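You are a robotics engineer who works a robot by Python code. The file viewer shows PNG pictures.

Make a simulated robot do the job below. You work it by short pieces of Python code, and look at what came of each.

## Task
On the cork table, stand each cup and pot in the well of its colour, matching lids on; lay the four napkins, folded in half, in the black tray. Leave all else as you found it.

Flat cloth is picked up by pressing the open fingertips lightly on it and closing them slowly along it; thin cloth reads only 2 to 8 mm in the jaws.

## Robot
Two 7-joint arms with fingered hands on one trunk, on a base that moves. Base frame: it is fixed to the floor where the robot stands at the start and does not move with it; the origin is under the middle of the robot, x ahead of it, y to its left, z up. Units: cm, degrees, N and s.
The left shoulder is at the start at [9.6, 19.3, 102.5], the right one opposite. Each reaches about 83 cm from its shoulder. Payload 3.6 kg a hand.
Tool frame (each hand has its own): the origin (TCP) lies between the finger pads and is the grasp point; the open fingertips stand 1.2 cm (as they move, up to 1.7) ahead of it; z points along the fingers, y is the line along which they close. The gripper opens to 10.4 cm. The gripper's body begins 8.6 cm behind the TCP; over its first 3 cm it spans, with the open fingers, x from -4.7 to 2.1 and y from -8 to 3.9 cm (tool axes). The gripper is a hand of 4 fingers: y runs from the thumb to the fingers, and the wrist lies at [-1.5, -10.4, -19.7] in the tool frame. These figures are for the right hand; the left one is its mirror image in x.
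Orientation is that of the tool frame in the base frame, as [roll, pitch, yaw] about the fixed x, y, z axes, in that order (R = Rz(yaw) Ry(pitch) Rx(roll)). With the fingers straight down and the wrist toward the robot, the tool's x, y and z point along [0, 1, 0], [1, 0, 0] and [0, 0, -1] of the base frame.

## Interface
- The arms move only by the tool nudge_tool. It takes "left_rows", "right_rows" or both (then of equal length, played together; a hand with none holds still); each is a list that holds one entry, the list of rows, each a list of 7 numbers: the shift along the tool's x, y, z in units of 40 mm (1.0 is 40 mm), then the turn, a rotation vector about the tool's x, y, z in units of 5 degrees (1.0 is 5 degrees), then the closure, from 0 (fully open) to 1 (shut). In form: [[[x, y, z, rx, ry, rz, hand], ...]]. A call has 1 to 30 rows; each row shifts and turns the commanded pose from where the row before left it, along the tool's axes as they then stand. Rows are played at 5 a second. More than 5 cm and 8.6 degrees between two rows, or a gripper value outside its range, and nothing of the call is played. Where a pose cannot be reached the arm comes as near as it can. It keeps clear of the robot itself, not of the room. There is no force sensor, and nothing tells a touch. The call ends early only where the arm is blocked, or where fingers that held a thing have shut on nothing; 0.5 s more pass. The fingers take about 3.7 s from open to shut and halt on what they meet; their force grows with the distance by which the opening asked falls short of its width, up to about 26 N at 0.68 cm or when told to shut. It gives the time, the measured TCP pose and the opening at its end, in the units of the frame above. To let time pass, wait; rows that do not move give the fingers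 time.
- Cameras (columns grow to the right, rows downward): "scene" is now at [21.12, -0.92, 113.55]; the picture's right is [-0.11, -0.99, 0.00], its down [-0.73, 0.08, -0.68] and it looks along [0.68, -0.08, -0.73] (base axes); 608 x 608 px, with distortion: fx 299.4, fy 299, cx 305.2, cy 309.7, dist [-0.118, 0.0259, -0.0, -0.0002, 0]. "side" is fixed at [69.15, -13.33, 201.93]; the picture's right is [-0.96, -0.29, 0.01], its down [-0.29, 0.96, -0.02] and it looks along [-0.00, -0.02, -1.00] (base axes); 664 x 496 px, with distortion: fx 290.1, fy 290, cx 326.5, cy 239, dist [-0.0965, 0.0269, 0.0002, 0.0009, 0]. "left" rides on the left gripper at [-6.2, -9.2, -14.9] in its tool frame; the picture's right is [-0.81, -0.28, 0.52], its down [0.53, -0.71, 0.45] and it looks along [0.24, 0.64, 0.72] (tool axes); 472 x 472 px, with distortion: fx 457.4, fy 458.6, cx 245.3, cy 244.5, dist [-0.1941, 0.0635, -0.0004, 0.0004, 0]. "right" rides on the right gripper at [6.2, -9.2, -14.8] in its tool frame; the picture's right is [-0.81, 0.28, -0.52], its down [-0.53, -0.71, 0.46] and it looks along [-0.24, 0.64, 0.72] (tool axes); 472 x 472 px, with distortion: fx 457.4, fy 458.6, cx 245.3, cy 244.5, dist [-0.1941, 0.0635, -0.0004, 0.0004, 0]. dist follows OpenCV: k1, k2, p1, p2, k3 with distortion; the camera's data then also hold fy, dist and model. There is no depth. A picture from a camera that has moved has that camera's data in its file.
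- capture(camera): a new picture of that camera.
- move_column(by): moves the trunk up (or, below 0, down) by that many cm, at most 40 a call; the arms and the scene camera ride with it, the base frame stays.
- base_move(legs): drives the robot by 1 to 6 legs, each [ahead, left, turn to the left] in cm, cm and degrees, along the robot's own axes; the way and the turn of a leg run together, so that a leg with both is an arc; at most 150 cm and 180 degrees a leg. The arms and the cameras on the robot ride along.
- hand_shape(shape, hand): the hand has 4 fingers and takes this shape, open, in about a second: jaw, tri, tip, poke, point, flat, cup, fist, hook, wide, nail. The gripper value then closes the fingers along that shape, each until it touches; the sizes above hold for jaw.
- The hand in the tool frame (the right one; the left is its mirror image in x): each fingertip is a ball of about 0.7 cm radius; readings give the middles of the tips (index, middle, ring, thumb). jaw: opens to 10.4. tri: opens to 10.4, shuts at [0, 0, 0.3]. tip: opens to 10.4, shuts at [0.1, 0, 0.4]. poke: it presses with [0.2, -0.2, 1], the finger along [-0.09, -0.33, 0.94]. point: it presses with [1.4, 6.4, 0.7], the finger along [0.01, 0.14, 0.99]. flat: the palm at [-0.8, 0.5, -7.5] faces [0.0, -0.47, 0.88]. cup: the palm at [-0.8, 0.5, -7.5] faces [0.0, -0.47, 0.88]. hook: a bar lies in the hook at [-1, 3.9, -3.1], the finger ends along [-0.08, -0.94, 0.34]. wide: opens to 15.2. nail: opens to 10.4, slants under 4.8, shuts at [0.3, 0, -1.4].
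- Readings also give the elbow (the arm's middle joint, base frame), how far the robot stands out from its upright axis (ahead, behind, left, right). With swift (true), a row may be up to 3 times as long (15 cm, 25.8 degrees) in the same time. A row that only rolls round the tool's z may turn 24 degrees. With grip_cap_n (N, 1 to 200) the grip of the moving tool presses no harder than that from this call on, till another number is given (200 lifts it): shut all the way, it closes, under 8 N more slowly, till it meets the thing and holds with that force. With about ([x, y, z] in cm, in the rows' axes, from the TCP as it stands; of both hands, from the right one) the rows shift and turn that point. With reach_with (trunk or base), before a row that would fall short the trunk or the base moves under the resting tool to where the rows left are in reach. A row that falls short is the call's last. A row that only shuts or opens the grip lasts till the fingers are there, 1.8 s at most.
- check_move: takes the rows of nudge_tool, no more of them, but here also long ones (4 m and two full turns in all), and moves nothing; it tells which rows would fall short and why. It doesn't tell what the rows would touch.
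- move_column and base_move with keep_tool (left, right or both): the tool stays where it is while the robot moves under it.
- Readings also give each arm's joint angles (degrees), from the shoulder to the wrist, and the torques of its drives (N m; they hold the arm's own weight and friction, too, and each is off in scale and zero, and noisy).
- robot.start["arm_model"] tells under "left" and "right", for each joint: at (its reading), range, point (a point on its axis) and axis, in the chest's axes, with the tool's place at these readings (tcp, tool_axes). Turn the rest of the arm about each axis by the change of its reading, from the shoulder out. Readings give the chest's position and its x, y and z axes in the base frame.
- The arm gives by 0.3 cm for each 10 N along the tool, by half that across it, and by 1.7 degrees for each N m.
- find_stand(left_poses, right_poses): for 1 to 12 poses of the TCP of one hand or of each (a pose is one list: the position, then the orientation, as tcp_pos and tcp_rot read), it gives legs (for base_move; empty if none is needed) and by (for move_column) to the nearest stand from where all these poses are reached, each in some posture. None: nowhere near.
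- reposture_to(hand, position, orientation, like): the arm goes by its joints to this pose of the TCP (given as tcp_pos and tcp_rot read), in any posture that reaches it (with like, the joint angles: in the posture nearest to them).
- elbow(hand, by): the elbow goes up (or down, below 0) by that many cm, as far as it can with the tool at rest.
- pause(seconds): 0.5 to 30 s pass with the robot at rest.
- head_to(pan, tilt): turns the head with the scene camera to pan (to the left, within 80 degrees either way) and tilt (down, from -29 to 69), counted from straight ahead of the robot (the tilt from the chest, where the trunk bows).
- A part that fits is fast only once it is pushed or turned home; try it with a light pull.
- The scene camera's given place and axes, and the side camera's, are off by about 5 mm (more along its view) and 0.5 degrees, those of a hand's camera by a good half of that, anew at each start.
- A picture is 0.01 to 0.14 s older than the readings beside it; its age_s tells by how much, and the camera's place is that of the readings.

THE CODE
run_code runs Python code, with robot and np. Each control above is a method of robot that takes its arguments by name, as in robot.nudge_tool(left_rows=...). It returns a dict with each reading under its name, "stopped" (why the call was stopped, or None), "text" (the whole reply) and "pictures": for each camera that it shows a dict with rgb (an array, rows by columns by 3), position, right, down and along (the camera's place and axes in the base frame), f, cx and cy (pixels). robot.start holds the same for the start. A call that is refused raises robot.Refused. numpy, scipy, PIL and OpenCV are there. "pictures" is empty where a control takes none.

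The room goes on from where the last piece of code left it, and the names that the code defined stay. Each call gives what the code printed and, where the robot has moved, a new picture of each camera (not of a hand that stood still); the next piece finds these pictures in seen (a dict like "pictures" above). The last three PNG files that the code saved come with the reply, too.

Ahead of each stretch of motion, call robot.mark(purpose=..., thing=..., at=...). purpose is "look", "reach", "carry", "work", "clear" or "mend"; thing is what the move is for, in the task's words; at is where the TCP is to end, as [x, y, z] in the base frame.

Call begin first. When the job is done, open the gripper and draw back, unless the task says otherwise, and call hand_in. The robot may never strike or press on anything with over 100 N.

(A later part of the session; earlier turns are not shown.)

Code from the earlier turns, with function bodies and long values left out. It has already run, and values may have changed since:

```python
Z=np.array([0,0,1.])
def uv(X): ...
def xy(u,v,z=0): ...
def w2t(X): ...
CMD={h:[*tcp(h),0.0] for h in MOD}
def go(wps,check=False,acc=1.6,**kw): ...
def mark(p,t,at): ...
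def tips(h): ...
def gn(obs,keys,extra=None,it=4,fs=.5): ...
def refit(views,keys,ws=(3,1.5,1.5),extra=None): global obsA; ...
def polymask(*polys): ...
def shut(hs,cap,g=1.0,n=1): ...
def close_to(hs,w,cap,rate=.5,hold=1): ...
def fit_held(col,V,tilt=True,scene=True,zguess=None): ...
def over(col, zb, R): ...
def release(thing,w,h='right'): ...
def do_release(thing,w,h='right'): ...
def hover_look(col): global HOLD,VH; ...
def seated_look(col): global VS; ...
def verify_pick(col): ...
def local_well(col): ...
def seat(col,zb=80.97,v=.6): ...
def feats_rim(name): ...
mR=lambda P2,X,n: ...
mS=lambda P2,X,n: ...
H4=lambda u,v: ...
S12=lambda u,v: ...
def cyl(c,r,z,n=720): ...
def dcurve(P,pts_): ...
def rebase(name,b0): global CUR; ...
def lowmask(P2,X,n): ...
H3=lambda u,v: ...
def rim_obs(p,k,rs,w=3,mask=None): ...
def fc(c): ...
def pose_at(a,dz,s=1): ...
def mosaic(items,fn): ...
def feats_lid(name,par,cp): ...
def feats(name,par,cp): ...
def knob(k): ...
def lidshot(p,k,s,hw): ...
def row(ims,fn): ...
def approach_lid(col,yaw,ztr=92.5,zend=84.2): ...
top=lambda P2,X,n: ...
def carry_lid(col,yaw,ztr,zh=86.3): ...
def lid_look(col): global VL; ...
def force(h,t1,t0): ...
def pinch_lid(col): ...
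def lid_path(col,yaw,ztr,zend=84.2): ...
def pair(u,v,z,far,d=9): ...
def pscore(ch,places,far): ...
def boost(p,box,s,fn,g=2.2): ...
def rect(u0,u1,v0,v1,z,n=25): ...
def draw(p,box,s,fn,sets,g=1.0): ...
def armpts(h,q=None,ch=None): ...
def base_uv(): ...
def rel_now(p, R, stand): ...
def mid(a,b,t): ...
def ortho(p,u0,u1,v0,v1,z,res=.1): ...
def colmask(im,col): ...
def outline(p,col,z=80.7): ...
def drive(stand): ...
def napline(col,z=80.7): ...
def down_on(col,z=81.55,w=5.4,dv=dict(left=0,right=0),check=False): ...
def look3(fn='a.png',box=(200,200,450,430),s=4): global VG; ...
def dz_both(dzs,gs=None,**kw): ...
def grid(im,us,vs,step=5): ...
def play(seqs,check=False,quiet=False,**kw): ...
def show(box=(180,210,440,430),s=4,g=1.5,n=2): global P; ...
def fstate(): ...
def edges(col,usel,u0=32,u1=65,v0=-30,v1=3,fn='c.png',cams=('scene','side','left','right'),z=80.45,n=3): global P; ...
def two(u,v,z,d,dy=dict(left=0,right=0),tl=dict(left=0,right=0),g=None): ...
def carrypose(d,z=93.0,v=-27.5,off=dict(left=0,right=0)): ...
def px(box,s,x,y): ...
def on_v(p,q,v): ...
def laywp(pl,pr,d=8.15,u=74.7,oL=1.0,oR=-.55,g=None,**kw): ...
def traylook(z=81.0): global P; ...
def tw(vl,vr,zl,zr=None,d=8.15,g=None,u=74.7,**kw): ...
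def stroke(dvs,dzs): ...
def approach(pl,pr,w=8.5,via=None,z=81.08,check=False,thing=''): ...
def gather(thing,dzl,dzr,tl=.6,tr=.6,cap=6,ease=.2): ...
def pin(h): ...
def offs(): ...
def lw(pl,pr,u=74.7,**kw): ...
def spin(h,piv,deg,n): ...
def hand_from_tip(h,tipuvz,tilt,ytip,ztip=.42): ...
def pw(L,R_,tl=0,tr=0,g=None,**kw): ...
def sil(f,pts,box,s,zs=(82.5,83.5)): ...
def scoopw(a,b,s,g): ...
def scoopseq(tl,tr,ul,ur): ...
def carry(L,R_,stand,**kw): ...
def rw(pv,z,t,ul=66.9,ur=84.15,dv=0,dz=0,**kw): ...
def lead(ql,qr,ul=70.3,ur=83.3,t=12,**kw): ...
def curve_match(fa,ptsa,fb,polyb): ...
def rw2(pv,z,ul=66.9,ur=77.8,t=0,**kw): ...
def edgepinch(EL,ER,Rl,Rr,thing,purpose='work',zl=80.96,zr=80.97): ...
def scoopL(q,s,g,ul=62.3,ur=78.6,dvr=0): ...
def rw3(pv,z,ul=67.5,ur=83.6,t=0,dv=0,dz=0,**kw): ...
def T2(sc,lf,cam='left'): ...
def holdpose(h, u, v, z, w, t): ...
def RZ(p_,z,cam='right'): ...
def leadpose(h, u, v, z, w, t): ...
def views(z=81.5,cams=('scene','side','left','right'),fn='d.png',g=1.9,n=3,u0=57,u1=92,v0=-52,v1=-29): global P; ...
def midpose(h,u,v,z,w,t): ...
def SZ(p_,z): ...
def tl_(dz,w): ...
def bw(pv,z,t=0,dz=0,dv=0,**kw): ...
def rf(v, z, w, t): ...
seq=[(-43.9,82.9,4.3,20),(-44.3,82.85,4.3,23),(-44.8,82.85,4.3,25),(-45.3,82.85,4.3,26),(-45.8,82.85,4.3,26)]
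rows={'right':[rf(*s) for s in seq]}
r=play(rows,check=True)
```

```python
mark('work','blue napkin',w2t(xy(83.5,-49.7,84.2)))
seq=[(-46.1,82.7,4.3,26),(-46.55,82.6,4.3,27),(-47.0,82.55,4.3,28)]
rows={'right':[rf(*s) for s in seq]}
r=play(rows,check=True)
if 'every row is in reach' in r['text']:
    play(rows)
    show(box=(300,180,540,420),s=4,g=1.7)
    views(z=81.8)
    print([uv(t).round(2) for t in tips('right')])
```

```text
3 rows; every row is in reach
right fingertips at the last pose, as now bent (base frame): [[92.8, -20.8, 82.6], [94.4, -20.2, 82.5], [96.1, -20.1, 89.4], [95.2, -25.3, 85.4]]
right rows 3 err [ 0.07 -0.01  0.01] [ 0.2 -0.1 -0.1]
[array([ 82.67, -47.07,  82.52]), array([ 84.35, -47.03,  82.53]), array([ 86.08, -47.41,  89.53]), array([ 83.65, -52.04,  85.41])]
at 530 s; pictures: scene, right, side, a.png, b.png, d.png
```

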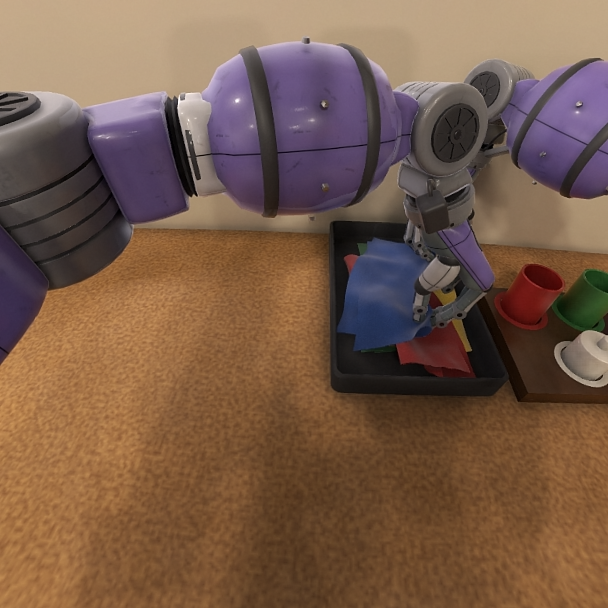

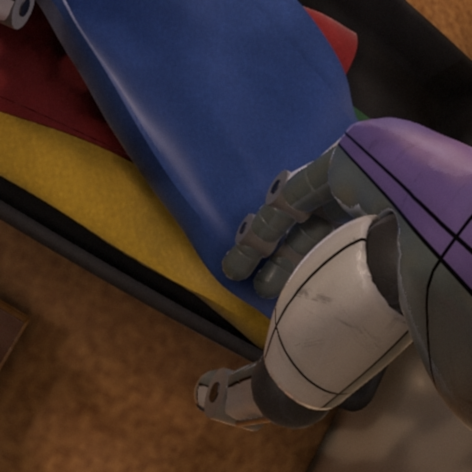

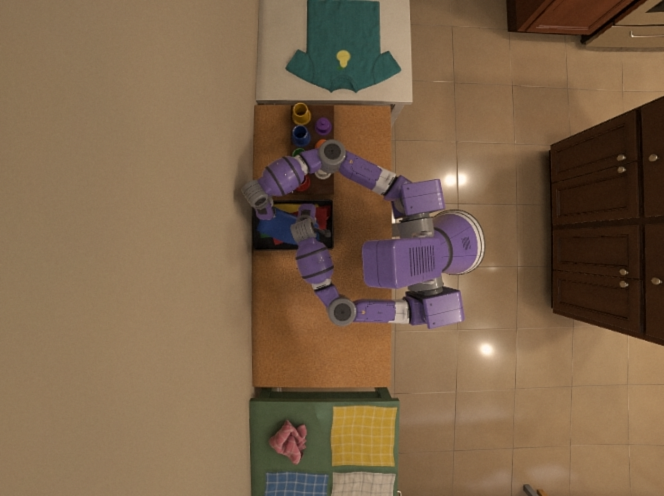

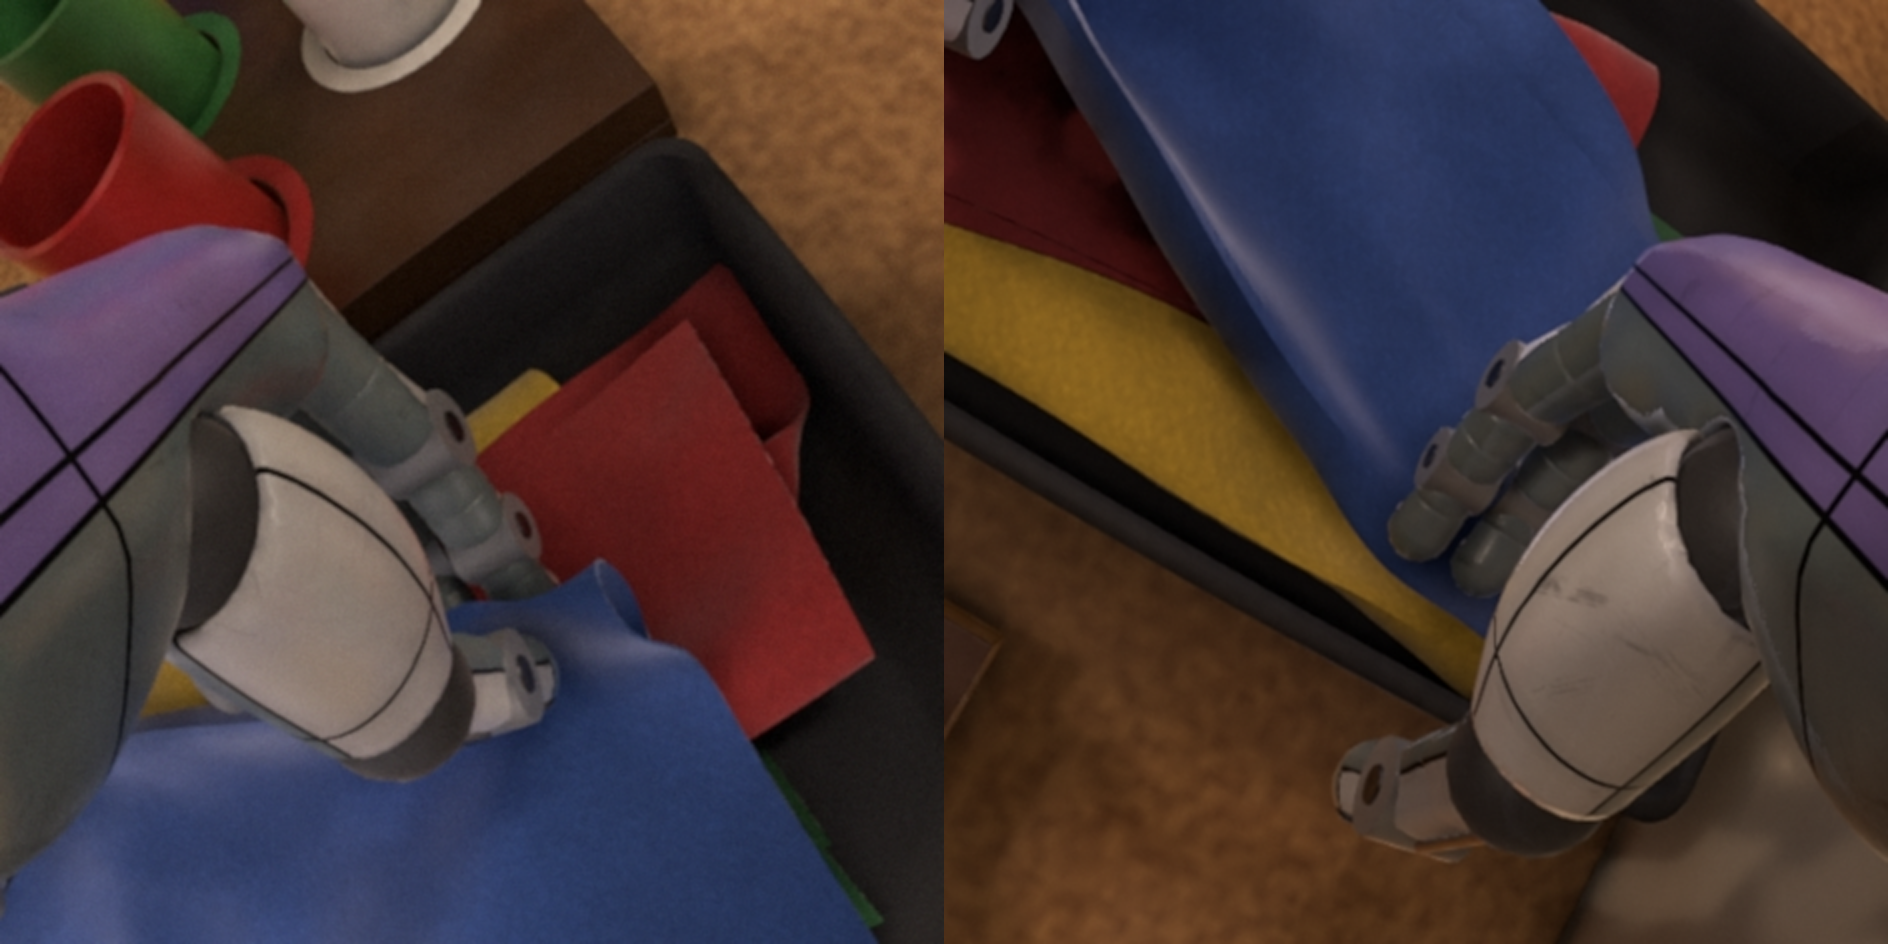

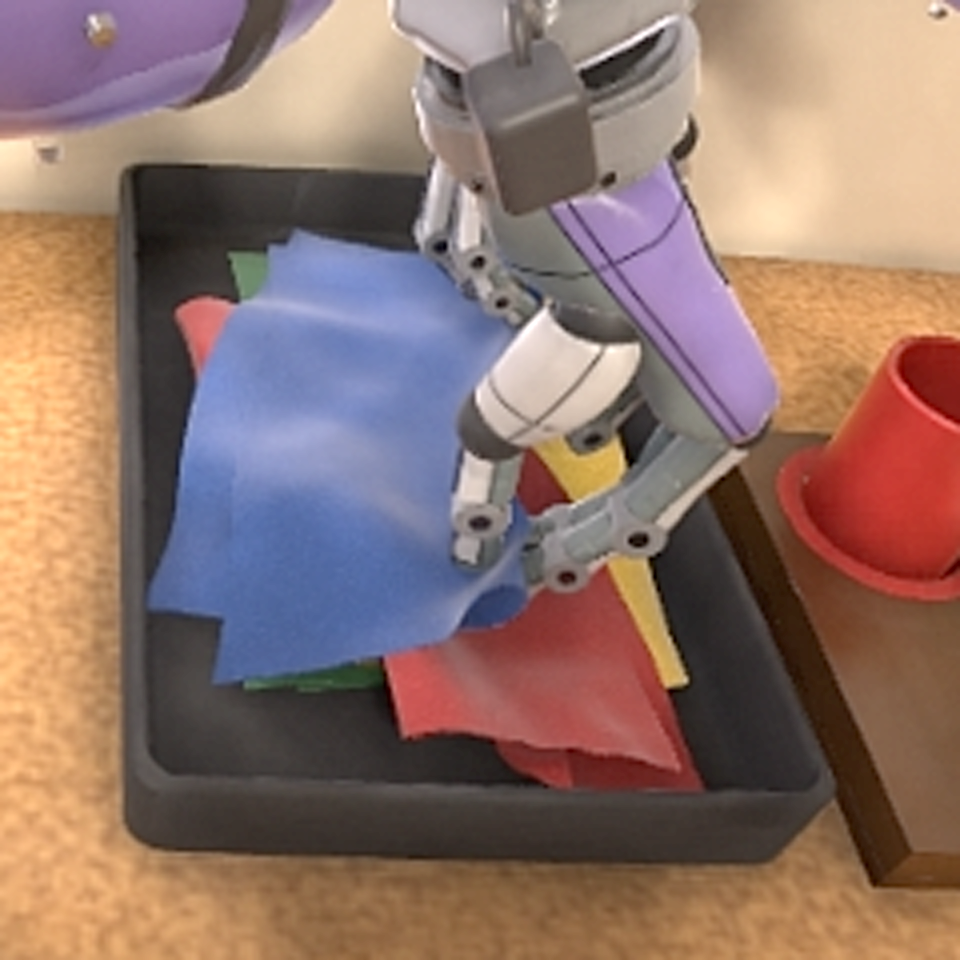

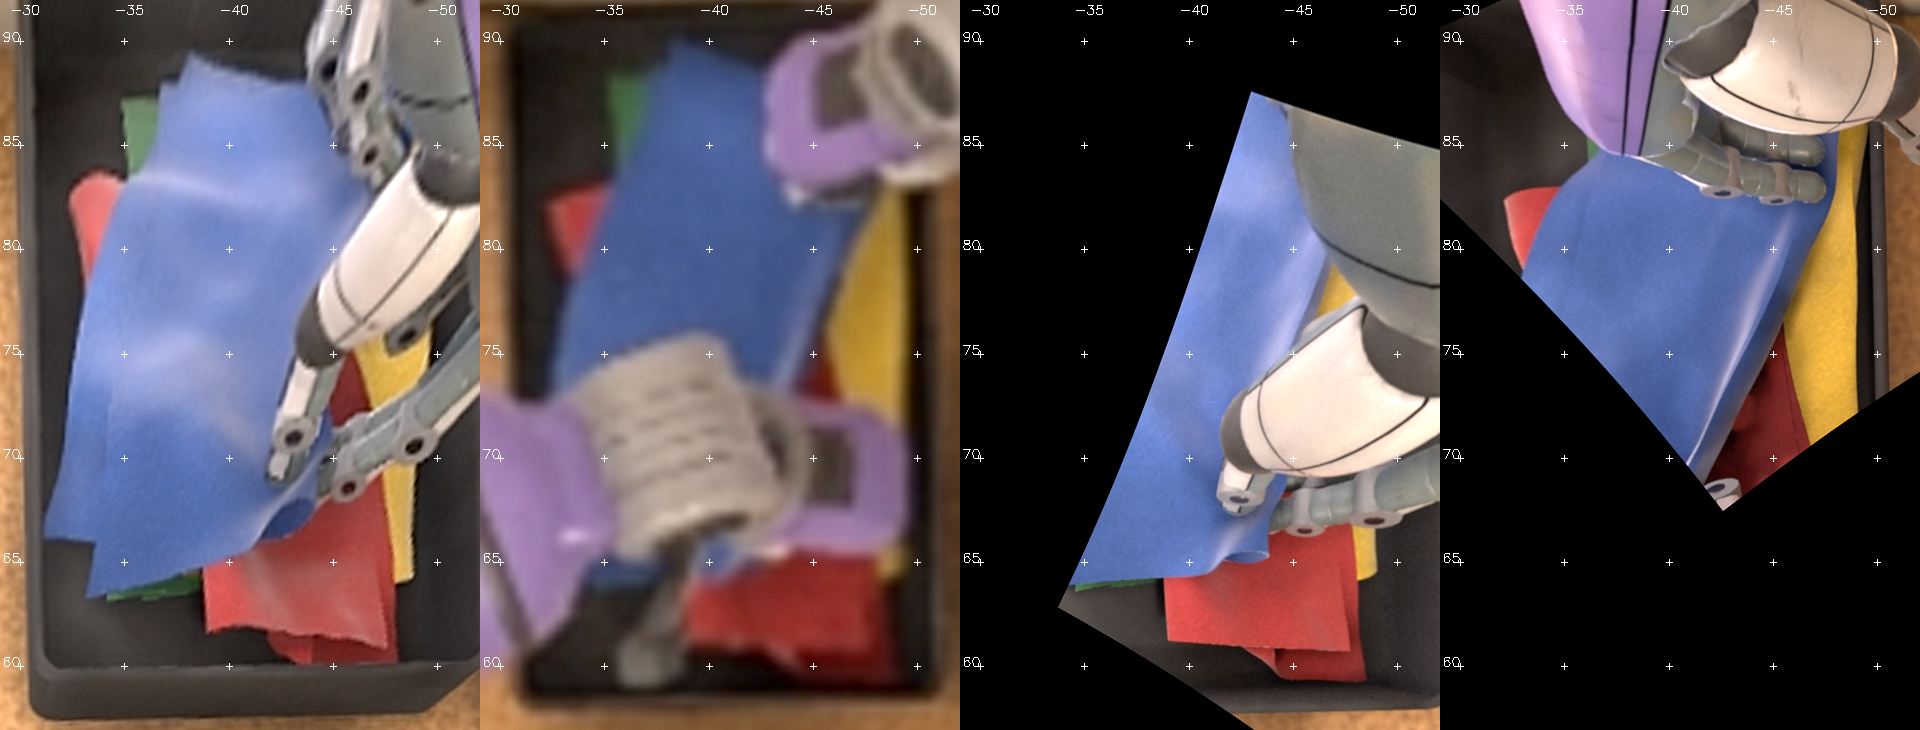

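```python
print([uv(t).round(2) for t in tips('left')])
mark('clear','blue napkin',w2t(xy(67.3,-43.6,84.3)))
seq=[(-41.55,84.0,.9,-11),(-41.4,83.7,1.4,-7),(-41.2,83.45,1.95,-3),(-41.0,83.3,2.5,1),(-40.8,83.25,3.05,5),(-40.6,83.2,3.6,9),(-40.5,83.2,4.1,12),(-40.45,83.2,4.6,14)]
rows={'left':[leadpose('left',67.3,*s) for s in seq]}
r=play(rows,check=True)
if 'every row is in reach' in r['text']:
    play(rows)
    show(box=(300,180,540,420),s=4,g=1.7)
    views(z=81.8)
    print([uv(t).round(2) for t in tips('left')])
```

```text
[array([ 66.5 , -42.79,  83.8 ]), array([ 68.11, -43.13,  83.85]), array([ 69.79, -43.31,  90.73]), array([ 67.28, -41.66,  84.21])]
8 rows; every row is in reach
left fingertips at the last pose, as now bent (base frame): [[76.5, -22.7, 84.2], [78.1, -22.4, 84.4], [78.8, -19.0, 90.5], [76.9, -21.2, 84.1]]
left rows 8 err [0.05 0.05 0.05] [ 0.2 -0.3  0. ]
[array([ 66.47, -46.28,  84.67]), array([ 68.18, -46.25,  84.67]), array([ 69.86, -41.29,  89.68]), array([ 67.34, -40.3 ,  83.22])]
at 532 s; pictures: scene, left, side, a.png, b.png, d.png
```

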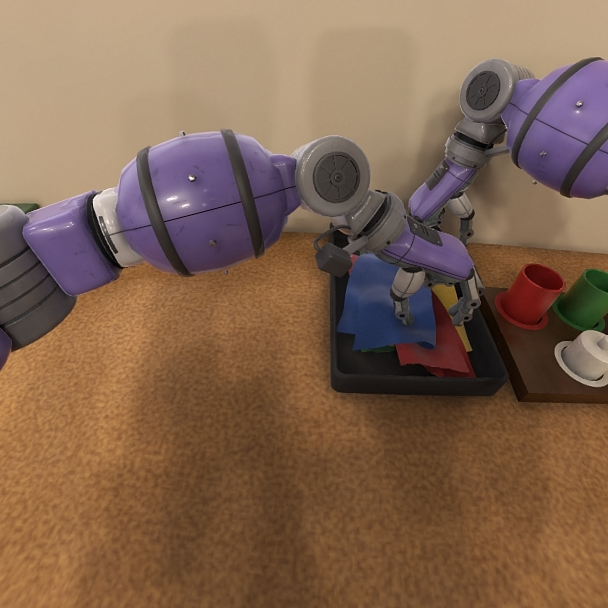

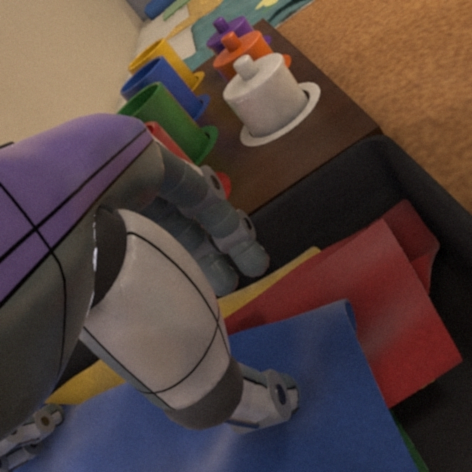

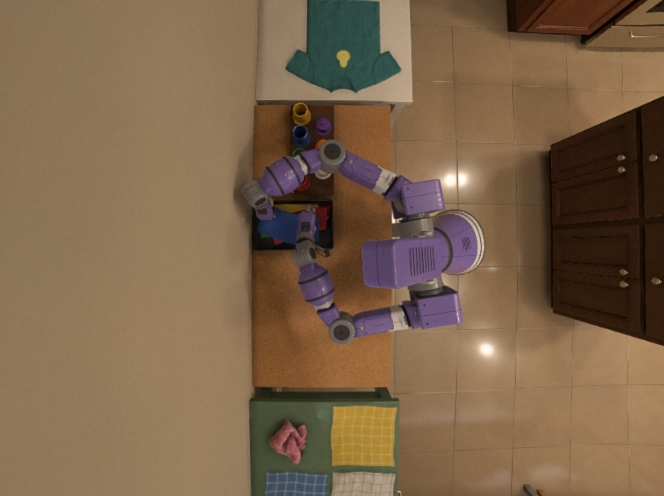

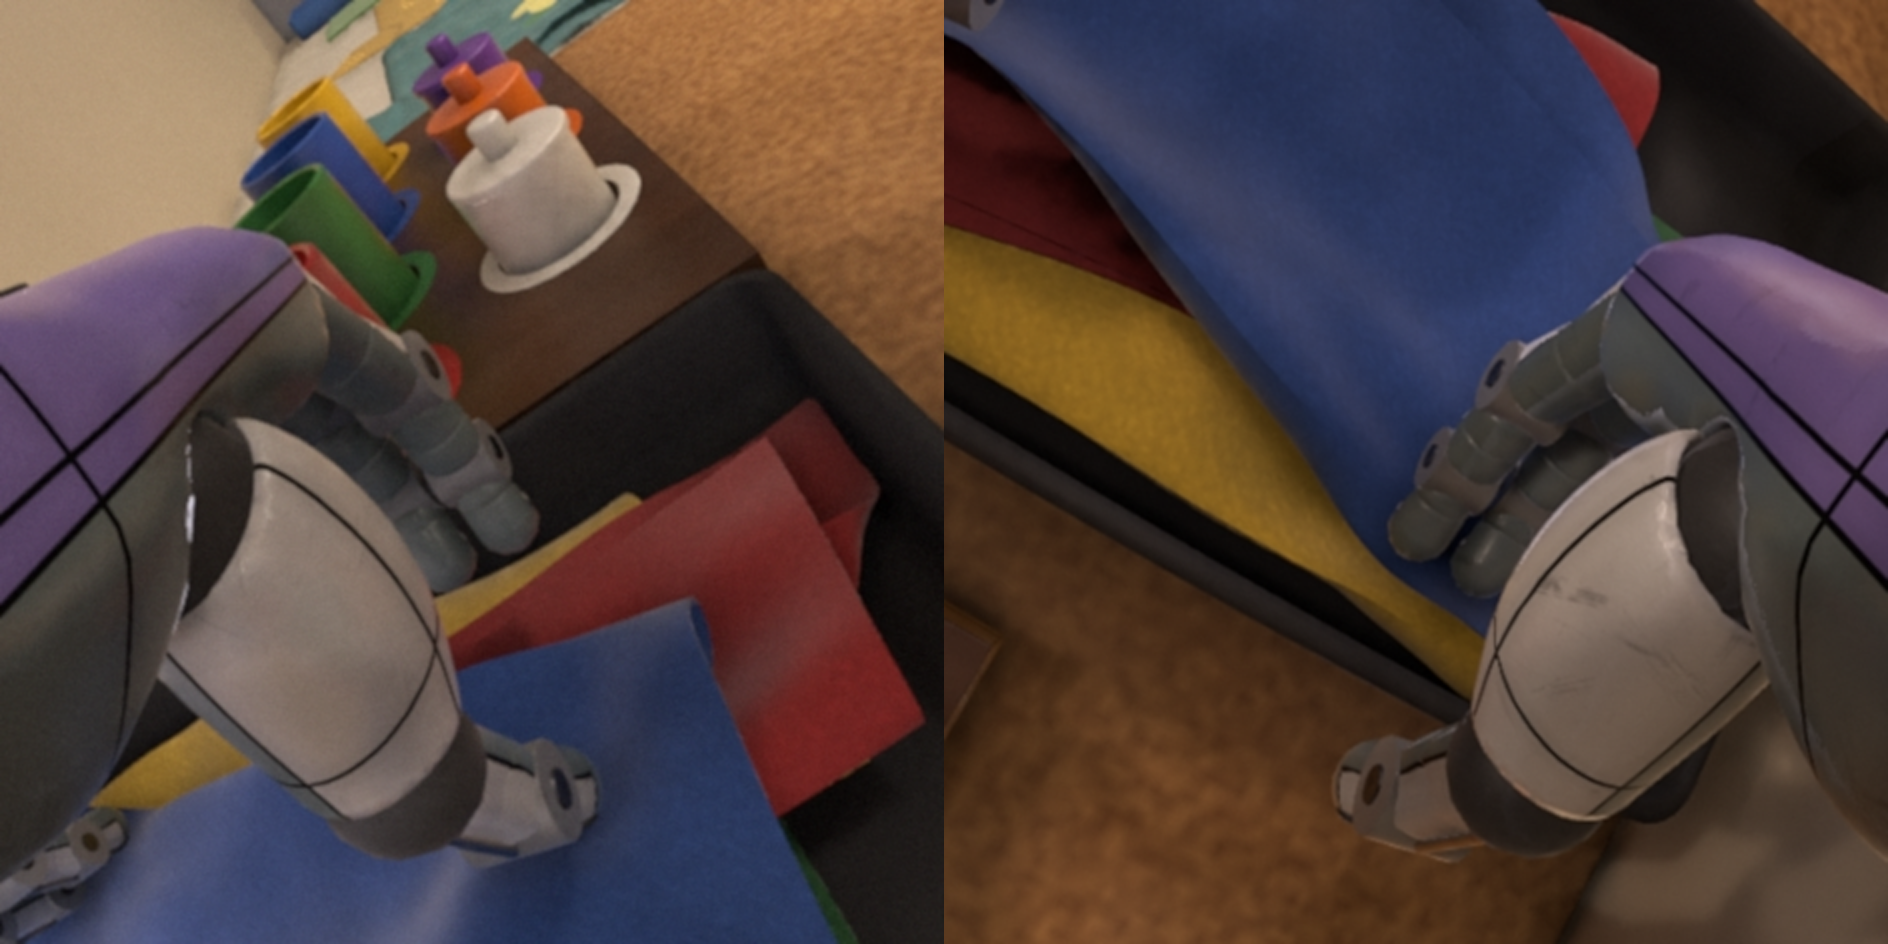

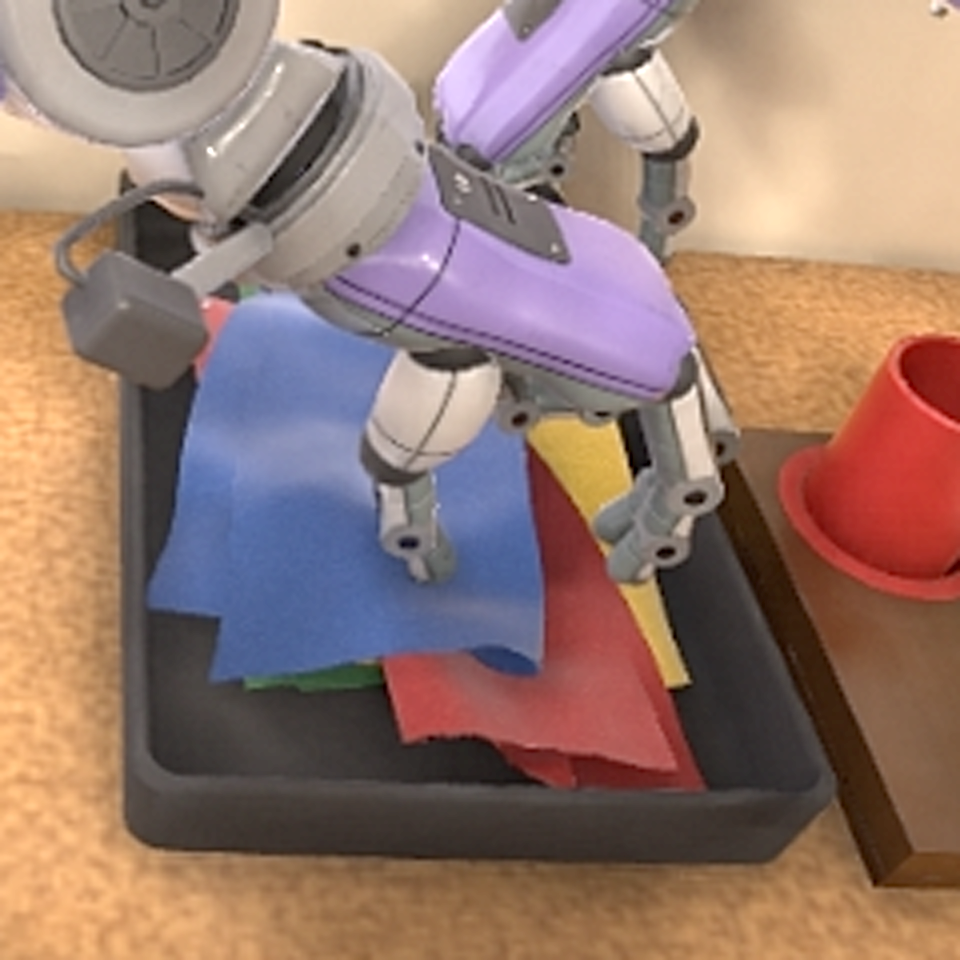

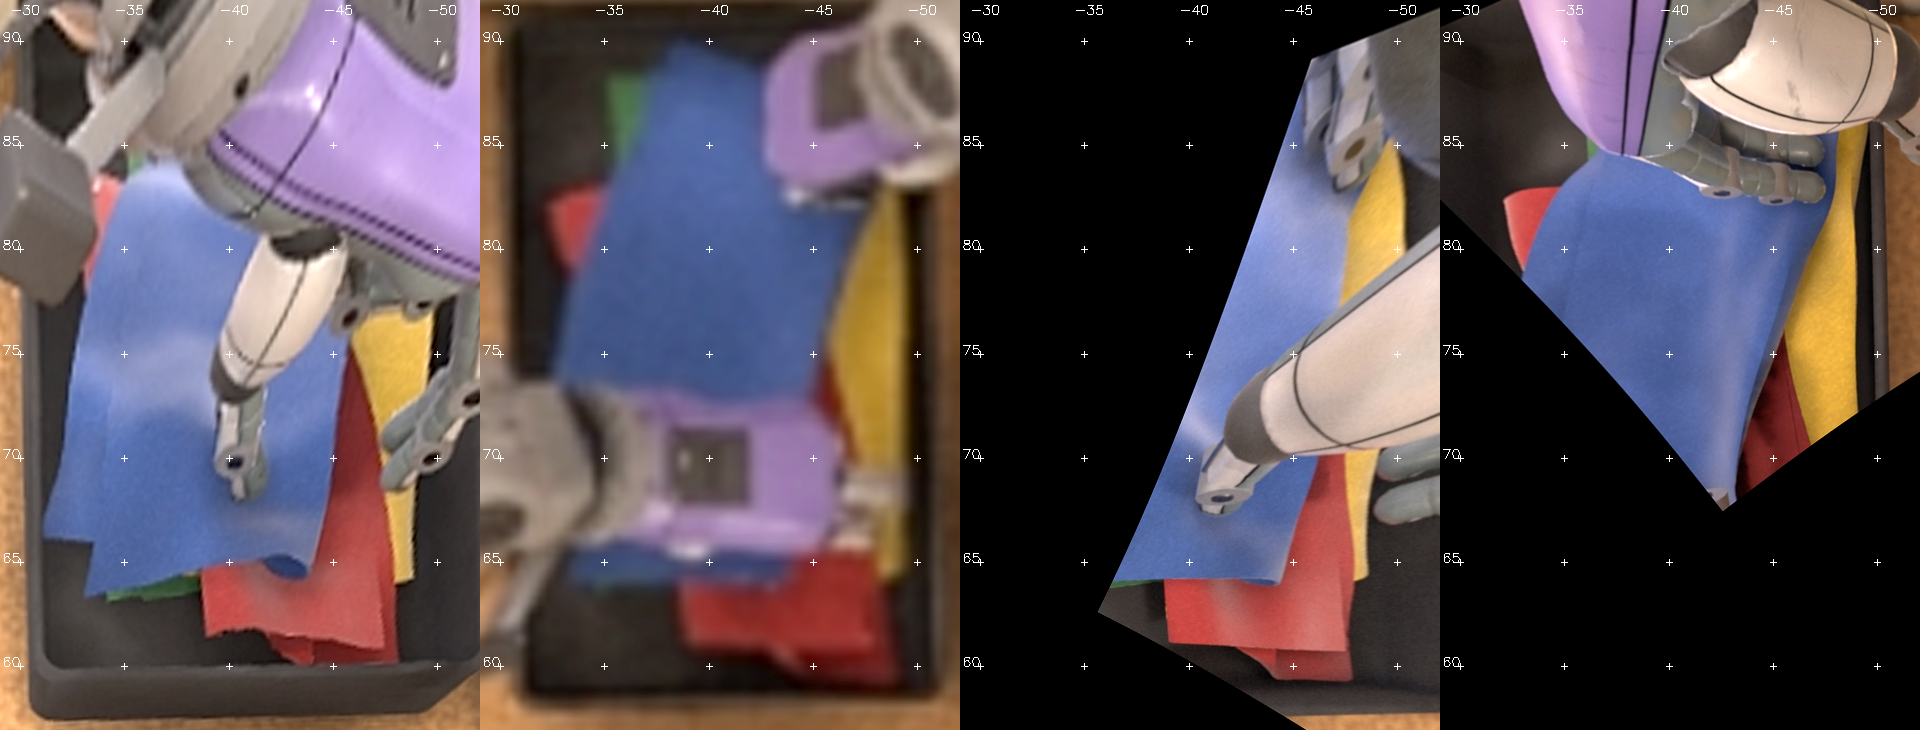

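```python
import inspect
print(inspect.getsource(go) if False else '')
for h in ('left','right'):
    print(h, CMD[h][0], CMD[h][2] if len(CMD[h])>2 else None, w2t(CMD[h][0]) if 'w2t' in globals() else None)
print(go.__doc__, midpose.__doc__)
print(midpose('left',66,-38,92,6,0))
print(midpose('right',81,-40,92,6,0))
import dis
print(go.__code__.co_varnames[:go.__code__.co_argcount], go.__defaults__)
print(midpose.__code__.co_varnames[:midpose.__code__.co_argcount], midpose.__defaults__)
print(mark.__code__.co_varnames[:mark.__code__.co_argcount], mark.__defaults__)
```

```text
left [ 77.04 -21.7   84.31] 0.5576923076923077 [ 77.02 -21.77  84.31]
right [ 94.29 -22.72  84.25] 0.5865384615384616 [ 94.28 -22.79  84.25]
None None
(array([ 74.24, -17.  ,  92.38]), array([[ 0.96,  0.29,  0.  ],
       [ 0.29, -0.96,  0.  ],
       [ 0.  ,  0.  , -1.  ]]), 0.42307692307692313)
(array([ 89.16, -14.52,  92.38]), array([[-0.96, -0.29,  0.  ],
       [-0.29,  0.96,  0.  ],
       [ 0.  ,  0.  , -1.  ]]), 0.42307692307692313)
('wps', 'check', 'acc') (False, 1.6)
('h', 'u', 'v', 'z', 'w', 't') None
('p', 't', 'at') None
at 532 s; pictures: none, as the robot has not moved
```

```python
L0,R0=CMD['left'],CMD['right']
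print(uv(L0[0]),uv(R0[0]))
wps=[dict(left=(L0[0]+1.8*Z,None,None),right=(R0[0]+1.8*Z,None,None),v=1.3,b=.7),
     dict(left=midpose('left',66,-40,92,5,10),right=midpose('right',82,-45,92,5,20),v=2.8,b=2.5),
     dict(left=midpose('left',55,-26,101,10.4,0),right=midpose('right',70,-42,102,10.4,10),v=3.5)]
print(go(wps,check=True))
```

```text
[ 67.27 -43.37  84.31] [ 83.46 -49.41  84.25]
12 rows; every row is in reach
left fingertips at the last pose, as now bent (base frame): [[60.2, -11.9, 101.0], [61.8, -11.4, 101.0], [62.4, -7.3, 107.0], [59.3, -5.8, 101.1]]
right fingertips at the last pose, as now bent (base frame): [[77.6, -17.3, 101.5], [79.2, -16.7, 101.5], [81.6, -18.6, 107.9], [80.2, -22.3, 102.6]]
{'stopped': None, 'text': 'every row is in reach\nleft fingertips at the last pose, as now bent (base frame): [[60.2, -11.9, 101.0], [61.8, -11.4, 101.0], [62.4, -7.3, 107.0], [59.3, -5.8, 101.1]]\nright fingertips at the last pose, as now bent (base frame): [[77.6, -17.3, 101.5], [79.2, -16.7, 101.5], [81.6, -18.6, 107.9], [80.2, -22.3, 102.6]]', 'every row is in reach': '', 'left fingertips at the last pose, as now bent (base frame)': [[60.2, -11.9, 101.0], [61.8, -11.4, 101.0], [62.4, -7.3, 107.0], [59.3, -5.8, 101.1]], 'right fingertips at the last pose, as now bent (base frame)': [[77.6, -17.3, 101.5], [79.2, -16.7, 101.5], [81.6, -18.6, 107.9], [80.2, -22.3, 102.6]], 'pictures': {}}
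at 532 s; pictures: scene, side
```

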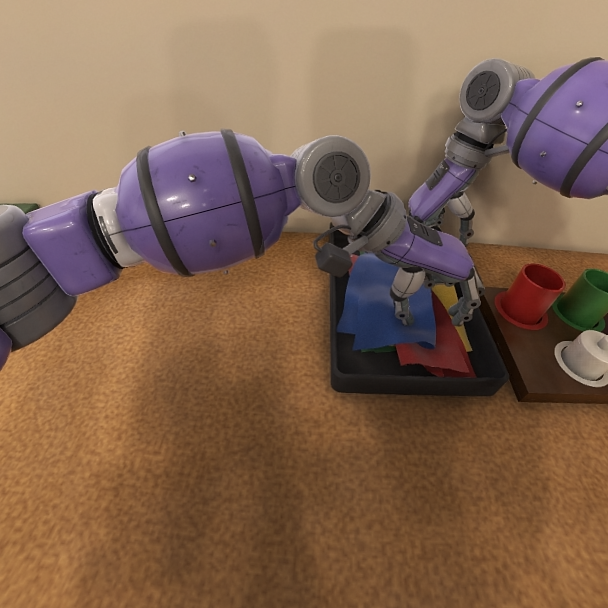

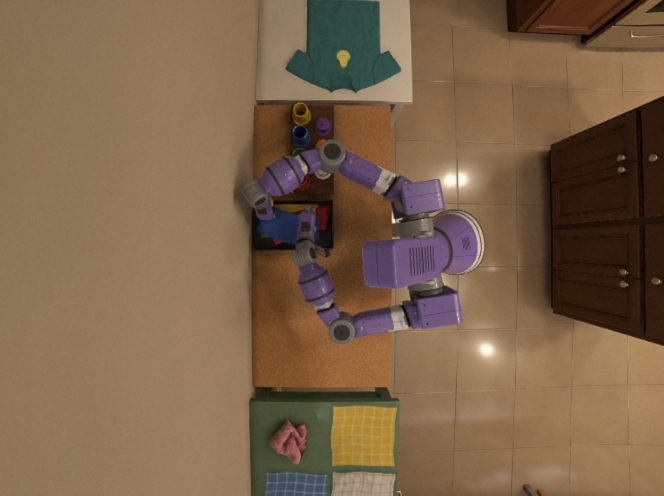

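```python
wps=[dict(left=(L0[0]+1.8*Z,None,None),right=(R0[0]+1.8*Z,None,None),v=1.3,b=.7),
     dict(left=midpose('left',66,-40,92.5,5,10),right=midpose('right',82,-46,93,5,20),v=2.8,b=2.5),
     dict(left=midpose('left',58,-15,100,10.4,0),right=midpose('right',74,-60,104,10.4,10),v=3.5)]
r=go(wps,check=True)
if 'every row is in reach' in r['text']:
    mark('clear','blue napkin',list(wps[-1]['left'][0]))
    r=go(wps)
    print(r['stopped'] if isinstance(r,dict) else r)
    show()
    views(z=81.8)
```

```text
14 rows; every row is in reach
left fingertips at the last pose, as now bent (base frame): [[59.9, -0.5, 100.0], [61.5, 0.0, 100.0], [62.0, 4.1, 106.0], [59.0, 5.6, 100.1]]
right fingertips at the last pose, as now bent (base frame): [[86.7, -33.3, 103.5], [88.3, -32.7, 103.5], [90.7, -34.6, 109.9], [89.3, -38.4, 104.6]]
left rows 14 err [-0.01 -0.   -0.01] [-0.3 -0.2  0. ]
right rows 14 err [ 0.05 -0.04  0.03] [ 0.2 -0.2  0.2]
None
at 539 s; pictures: scene, right, left, side, a.png, b.png, d.png
```

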